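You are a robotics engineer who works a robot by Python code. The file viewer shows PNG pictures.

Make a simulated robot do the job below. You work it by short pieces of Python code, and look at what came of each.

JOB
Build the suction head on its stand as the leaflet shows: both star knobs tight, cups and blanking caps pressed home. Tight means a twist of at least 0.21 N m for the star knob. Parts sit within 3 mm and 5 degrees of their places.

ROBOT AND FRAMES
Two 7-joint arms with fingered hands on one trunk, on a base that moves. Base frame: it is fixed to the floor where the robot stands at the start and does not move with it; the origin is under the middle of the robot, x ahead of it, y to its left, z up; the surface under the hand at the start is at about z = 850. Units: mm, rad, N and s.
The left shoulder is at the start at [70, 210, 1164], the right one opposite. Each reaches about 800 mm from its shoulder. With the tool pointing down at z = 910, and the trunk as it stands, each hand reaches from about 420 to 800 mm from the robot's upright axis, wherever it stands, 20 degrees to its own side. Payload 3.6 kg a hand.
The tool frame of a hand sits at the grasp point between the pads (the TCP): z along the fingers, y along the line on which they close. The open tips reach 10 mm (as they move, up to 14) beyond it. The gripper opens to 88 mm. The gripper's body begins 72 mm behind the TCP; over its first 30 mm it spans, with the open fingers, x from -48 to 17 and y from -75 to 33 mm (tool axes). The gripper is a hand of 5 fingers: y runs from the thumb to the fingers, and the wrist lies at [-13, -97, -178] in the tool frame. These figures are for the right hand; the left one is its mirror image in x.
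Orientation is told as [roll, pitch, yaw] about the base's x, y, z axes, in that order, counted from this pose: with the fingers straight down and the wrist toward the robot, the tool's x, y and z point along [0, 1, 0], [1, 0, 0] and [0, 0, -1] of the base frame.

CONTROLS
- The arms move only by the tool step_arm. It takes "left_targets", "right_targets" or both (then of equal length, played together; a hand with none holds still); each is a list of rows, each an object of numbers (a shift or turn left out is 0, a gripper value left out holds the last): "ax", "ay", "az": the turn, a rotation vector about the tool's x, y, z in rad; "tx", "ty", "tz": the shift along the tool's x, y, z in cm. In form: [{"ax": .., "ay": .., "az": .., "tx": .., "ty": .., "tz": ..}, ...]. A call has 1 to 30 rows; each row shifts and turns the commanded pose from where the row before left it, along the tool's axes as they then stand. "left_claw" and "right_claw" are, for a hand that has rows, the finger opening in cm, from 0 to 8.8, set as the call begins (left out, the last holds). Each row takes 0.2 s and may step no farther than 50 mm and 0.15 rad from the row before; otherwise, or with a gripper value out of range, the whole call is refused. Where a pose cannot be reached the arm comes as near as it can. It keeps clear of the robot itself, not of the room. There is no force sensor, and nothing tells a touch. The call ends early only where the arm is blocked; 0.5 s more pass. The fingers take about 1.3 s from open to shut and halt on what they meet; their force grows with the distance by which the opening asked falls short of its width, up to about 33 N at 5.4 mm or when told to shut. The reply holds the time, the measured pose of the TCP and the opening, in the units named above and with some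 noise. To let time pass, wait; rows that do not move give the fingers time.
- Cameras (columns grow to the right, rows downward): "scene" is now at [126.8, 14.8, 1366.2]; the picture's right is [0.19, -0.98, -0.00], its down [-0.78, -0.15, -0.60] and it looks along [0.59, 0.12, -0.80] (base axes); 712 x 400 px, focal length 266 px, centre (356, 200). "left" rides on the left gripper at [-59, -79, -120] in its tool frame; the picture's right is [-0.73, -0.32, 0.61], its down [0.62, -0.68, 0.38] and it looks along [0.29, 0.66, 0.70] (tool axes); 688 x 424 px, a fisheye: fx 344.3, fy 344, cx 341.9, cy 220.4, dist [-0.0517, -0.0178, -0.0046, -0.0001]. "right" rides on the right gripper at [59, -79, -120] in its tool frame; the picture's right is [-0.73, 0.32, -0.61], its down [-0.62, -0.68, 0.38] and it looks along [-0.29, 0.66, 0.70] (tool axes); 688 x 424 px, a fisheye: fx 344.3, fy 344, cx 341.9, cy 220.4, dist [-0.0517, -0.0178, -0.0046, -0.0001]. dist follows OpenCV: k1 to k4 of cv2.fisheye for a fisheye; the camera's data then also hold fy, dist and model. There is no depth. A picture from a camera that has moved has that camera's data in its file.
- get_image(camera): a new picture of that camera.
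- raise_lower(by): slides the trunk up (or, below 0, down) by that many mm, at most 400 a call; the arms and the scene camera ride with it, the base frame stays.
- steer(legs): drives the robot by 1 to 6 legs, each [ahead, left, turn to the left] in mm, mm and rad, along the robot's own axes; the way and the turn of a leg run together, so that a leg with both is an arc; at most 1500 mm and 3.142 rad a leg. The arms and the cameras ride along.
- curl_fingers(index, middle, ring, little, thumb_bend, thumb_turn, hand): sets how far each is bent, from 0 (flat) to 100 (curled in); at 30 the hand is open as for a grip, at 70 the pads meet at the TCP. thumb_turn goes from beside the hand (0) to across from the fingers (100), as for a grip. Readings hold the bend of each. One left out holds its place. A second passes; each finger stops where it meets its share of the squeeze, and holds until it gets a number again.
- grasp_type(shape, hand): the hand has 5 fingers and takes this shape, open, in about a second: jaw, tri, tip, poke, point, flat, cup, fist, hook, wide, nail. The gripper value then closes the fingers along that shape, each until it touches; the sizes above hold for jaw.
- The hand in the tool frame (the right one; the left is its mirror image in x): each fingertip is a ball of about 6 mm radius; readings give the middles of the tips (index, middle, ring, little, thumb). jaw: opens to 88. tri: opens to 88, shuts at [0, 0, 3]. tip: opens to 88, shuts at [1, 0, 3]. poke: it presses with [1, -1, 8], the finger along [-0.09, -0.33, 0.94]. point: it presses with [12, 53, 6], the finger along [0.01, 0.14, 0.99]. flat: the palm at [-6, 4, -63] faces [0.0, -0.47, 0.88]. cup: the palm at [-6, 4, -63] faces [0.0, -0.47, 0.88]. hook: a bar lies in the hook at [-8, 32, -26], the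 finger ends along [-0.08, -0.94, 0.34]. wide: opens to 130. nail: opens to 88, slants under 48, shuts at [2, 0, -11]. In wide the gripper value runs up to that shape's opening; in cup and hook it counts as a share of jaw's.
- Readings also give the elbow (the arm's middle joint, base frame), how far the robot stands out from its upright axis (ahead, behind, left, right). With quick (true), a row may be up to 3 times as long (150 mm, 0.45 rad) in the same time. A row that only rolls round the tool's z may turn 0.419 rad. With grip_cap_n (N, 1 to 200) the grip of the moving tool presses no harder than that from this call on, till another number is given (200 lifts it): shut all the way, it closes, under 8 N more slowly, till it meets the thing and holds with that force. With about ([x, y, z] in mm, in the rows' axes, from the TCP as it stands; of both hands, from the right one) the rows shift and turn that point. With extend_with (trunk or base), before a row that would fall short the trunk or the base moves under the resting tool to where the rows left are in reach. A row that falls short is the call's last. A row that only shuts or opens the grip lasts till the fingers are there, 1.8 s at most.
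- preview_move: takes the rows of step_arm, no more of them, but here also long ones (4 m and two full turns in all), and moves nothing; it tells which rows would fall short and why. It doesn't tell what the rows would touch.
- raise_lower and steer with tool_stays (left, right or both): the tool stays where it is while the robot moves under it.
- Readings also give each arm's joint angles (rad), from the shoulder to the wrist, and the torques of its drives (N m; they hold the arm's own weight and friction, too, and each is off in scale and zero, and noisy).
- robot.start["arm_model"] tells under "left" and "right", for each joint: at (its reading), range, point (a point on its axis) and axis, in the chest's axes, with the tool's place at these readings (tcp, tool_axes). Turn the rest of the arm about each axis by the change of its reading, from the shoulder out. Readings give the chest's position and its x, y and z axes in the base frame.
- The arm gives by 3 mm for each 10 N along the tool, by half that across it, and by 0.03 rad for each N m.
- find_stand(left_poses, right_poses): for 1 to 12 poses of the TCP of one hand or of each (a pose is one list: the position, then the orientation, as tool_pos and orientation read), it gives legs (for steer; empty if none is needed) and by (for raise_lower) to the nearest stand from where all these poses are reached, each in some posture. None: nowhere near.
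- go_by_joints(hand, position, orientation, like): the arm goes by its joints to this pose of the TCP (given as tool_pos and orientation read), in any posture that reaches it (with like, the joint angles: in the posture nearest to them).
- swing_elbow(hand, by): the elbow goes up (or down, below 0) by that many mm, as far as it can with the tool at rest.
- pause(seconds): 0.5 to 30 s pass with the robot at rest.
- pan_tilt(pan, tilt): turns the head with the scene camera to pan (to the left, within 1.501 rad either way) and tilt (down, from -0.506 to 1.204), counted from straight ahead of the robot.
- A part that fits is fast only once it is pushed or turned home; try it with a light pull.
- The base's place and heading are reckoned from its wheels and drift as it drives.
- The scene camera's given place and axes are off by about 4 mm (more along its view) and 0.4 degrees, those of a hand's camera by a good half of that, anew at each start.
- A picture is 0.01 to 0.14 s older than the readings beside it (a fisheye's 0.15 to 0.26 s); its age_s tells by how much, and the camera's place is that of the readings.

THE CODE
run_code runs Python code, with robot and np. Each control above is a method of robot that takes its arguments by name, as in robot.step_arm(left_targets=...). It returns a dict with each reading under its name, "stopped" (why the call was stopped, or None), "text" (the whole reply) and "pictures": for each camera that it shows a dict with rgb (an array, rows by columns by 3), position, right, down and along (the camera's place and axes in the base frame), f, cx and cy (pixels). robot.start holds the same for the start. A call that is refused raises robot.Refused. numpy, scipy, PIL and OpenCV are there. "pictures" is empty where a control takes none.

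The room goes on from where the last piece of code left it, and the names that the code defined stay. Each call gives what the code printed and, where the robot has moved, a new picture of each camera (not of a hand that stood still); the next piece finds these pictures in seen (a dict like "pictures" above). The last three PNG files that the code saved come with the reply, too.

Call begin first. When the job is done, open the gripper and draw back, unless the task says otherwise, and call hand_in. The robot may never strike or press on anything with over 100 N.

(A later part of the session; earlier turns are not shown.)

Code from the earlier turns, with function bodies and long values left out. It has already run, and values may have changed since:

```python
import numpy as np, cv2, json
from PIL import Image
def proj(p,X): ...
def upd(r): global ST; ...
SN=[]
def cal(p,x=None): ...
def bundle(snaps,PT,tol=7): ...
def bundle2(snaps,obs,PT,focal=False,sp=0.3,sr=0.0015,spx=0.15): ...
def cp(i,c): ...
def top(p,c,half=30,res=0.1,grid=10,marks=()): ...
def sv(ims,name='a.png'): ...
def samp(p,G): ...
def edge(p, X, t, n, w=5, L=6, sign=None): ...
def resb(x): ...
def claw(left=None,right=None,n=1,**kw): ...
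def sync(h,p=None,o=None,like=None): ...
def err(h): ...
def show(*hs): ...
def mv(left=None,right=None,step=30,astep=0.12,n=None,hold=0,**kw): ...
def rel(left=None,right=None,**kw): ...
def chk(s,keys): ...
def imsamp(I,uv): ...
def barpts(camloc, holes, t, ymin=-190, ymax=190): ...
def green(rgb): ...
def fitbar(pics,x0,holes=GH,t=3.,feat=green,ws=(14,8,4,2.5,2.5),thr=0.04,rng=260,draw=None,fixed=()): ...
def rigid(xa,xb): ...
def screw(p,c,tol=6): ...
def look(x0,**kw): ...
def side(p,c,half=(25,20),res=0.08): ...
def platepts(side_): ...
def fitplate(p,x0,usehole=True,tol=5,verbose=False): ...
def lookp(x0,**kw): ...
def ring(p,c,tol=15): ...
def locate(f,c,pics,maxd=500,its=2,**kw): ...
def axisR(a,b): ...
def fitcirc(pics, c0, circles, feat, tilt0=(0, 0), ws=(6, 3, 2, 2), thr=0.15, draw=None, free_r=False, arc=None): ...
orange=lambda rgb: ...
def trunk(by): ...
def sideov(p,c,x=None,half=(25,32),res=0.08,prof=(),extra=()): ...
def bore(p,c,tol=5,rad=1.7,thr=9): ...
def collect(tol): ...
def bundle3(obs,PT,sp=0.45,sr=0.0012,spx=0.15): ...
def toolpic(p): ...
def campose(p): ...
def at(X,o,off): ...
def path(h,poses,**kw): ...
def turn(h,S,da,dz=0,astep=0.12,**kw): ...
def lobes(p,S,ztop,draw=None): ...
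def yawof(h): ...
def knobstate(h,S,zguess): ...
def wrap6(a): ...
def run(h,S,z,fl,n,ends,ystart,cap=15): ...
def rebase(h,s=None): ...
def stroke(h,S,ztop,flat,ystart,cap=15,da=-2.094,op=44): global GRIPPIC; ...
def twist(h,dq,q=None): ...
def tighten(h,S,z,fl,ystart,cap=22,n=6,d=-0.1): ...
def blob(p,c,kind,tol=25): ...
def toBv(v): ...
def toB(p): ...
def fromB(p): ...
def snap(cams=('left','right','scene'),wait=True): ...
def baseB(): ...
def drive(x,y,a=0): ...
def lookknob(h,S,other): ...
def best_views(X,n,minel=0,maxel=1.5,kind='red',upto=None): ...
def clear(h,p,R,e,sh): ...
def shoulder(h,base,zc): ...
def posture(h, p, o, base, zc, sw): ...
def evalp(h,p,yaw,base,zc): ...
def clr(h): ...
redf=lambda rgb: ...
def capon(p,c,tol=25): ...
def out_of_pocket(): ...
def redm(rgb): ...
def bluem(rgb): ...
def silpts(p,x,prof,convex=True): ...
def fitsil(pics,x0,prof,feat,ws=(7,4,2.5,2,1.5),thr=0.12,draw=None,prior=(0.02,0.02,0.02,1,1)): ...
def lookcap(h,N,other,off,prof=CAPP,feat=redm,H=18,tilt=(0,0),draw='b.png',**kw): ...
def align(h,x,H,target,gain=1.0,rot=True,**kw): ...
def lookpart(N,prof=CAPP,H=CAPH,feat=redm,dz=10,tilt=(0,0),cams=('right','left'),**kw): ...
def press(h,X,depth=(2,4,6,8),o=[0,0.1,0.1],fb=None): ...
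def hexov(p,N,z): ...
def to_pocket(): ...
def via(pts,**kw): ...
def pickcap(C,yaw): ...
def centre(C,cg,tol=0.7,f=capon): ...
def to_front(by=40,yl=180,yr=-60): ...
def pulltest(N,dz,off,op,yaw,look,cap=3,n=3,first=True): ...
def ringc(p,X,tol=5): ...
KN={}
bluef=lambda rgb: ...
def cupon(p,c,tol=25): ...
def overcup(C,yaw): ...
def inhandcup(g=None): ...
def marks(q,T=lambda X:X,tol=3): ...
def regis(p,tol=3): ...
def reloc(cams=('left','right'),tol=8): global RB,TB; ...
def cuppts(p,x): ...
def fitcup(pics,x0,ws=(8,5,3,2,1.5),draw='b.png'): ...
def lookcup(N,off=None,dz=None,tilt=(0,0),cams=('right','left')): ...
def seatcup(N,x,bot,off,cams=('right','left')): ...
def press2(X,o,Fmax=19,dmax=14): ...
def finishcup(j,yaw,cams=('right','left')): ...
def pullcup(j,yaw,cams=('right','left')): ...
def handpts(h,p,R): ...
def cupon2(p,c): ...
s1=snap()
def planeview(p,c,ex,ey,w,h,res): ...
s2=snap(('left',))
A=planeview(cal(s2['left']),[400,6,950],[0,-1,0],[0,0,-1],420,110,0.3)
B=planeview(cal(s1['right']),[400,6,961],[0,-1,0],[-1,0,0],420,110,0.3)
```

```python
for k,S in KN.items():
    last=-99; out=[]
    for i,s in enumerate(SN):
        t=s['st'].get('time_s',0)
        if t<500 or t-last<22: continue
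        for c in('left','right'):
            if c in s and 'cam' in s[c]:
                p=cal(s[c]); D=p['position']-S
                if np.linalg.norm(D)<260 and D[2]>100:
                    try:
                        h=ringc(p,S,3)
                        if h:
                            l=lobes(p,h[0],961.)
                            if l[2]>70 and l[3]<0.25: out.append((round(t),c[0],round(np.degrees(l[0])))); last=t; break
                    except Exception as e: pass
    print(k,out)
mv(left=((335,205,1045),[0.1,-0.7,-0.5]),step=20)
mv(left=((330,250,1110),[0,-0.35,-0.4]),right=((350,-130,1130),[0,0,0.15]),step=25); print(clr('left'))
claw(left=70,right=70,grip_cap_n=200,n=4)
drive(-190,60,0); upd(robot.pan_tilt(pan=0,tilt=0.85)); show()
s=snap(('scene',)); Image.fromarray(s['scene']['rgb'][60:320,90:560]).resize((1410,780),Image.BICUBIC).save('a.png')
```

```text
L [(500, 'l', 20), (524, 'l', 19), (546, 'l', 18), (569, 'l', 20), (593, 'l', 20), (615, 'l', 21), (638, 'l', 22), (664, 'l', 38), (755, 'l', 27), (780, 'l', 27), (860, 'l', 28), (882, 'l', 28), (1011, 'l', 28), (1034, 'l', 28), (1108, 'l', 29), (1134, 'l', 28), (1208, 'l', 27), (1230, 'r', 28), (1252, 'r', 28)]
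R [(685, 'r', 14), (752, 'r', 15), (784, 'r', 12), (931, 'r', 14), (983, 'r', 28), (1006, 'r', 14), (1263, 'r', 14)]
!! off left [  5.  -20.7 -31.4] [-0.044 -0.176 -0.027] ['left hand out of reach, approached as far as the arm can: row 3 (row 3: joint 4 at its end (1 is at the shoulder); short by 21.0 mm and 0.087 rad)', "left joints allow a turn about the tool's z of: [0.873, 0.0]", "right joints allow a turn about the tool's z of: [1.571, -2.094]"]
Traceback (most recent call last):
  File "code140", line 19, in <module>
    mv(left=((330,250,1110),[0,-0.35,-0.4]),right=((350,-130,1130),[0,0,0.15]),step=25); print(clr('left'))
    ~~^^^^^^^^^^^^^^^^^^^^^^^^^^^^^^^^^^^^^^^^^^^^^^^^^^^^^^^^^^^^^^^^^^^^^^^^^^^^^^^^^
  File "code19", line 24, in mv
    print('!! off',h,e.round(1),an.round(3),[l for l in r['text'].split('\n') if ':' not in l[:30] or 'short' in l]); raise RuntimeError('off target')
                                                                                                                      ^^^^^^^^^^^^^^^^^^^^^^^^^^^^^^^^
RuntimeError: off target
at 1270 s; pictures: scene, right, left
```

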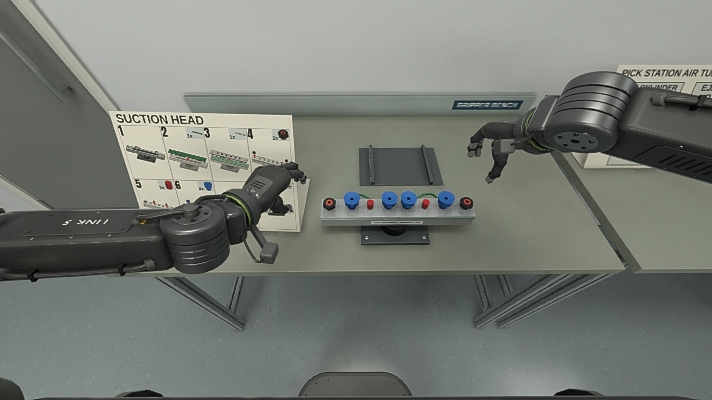

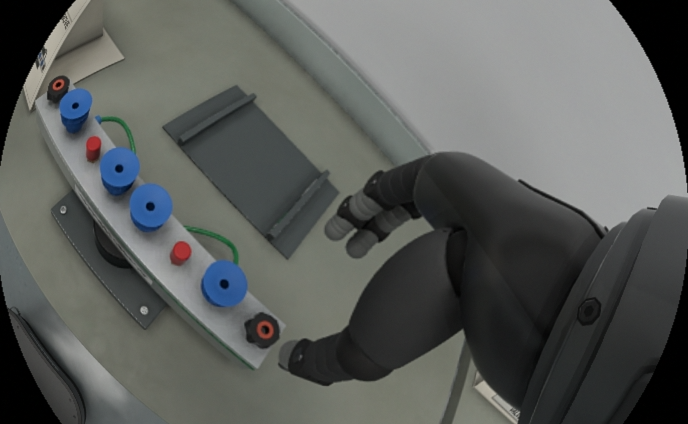

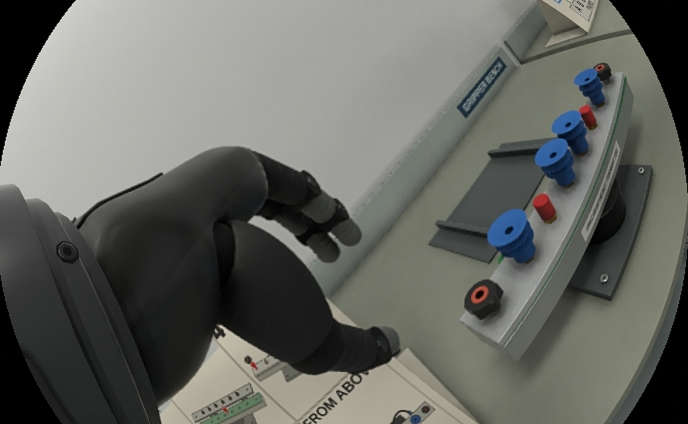

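```python
s=snap(('left','right')); rebase('left',s); rebase('right',s); print(clr('left'),clr('right'))
claw(left=70,right=70,grip_cap_n=200,n=4)
drive(-260,109,0); upd(robot.pan_tilt(pan=0,tilt=0.75)); show()
s=snap(('scene',)); Image.fromarray(s['scene']['rgb'][80:320,110:560]).resize((1350,720),Image.BICUBIC).save('a.png')
```

```text
(np.float64(133.0), np.float64(547.0)) (np.float64(375.0), np.float64(485.0))
base [-263.573  106.646   -0.   ]
left [ 183.9  227.  1077.6] [ 0.037 -0.532 -0.44 ] err [-0.5  0.6  0.3] [ 0. -2.  0.] w 70.1 q [ 1.4   1.14 -1.82  2.52 -0.02 -0.99  1.49] elb [ -44.  583. 1243.]
right [ 219.  -131.4 1119.7] [-0.001  0.002  0.141] err [-0.3  0.   1.5] [-1.  0. -1.] w 70.2 q [ 1.92  1.21 -1.9   2.21  1.15 -1.09  0.98] elb [ -63. -378. 1316.]
at 1276 s; pictures: scene, right, left, a.png
```

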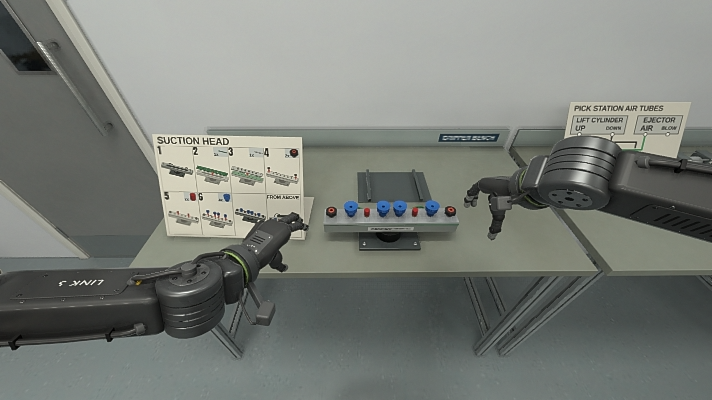

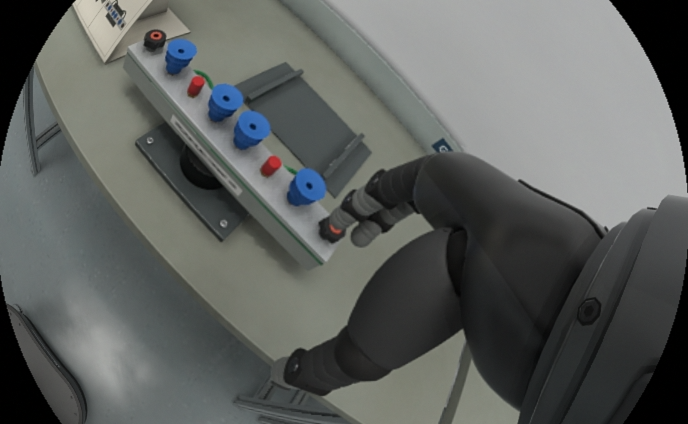

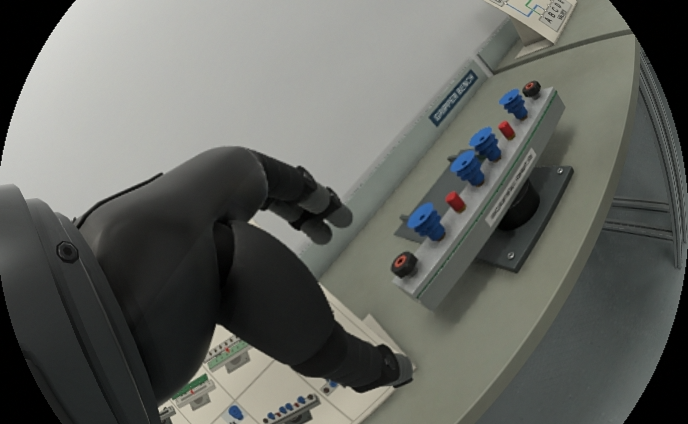

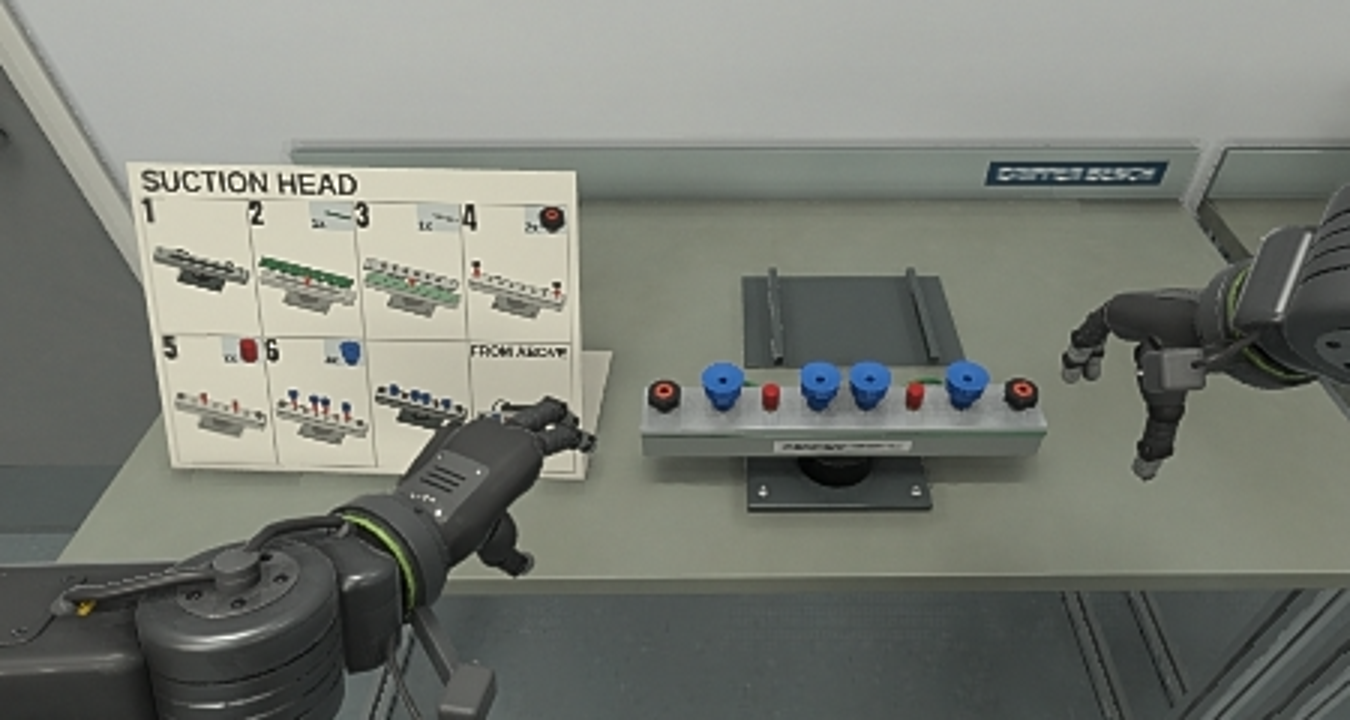

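Request:
hand_in()

```text
Handed in.
```

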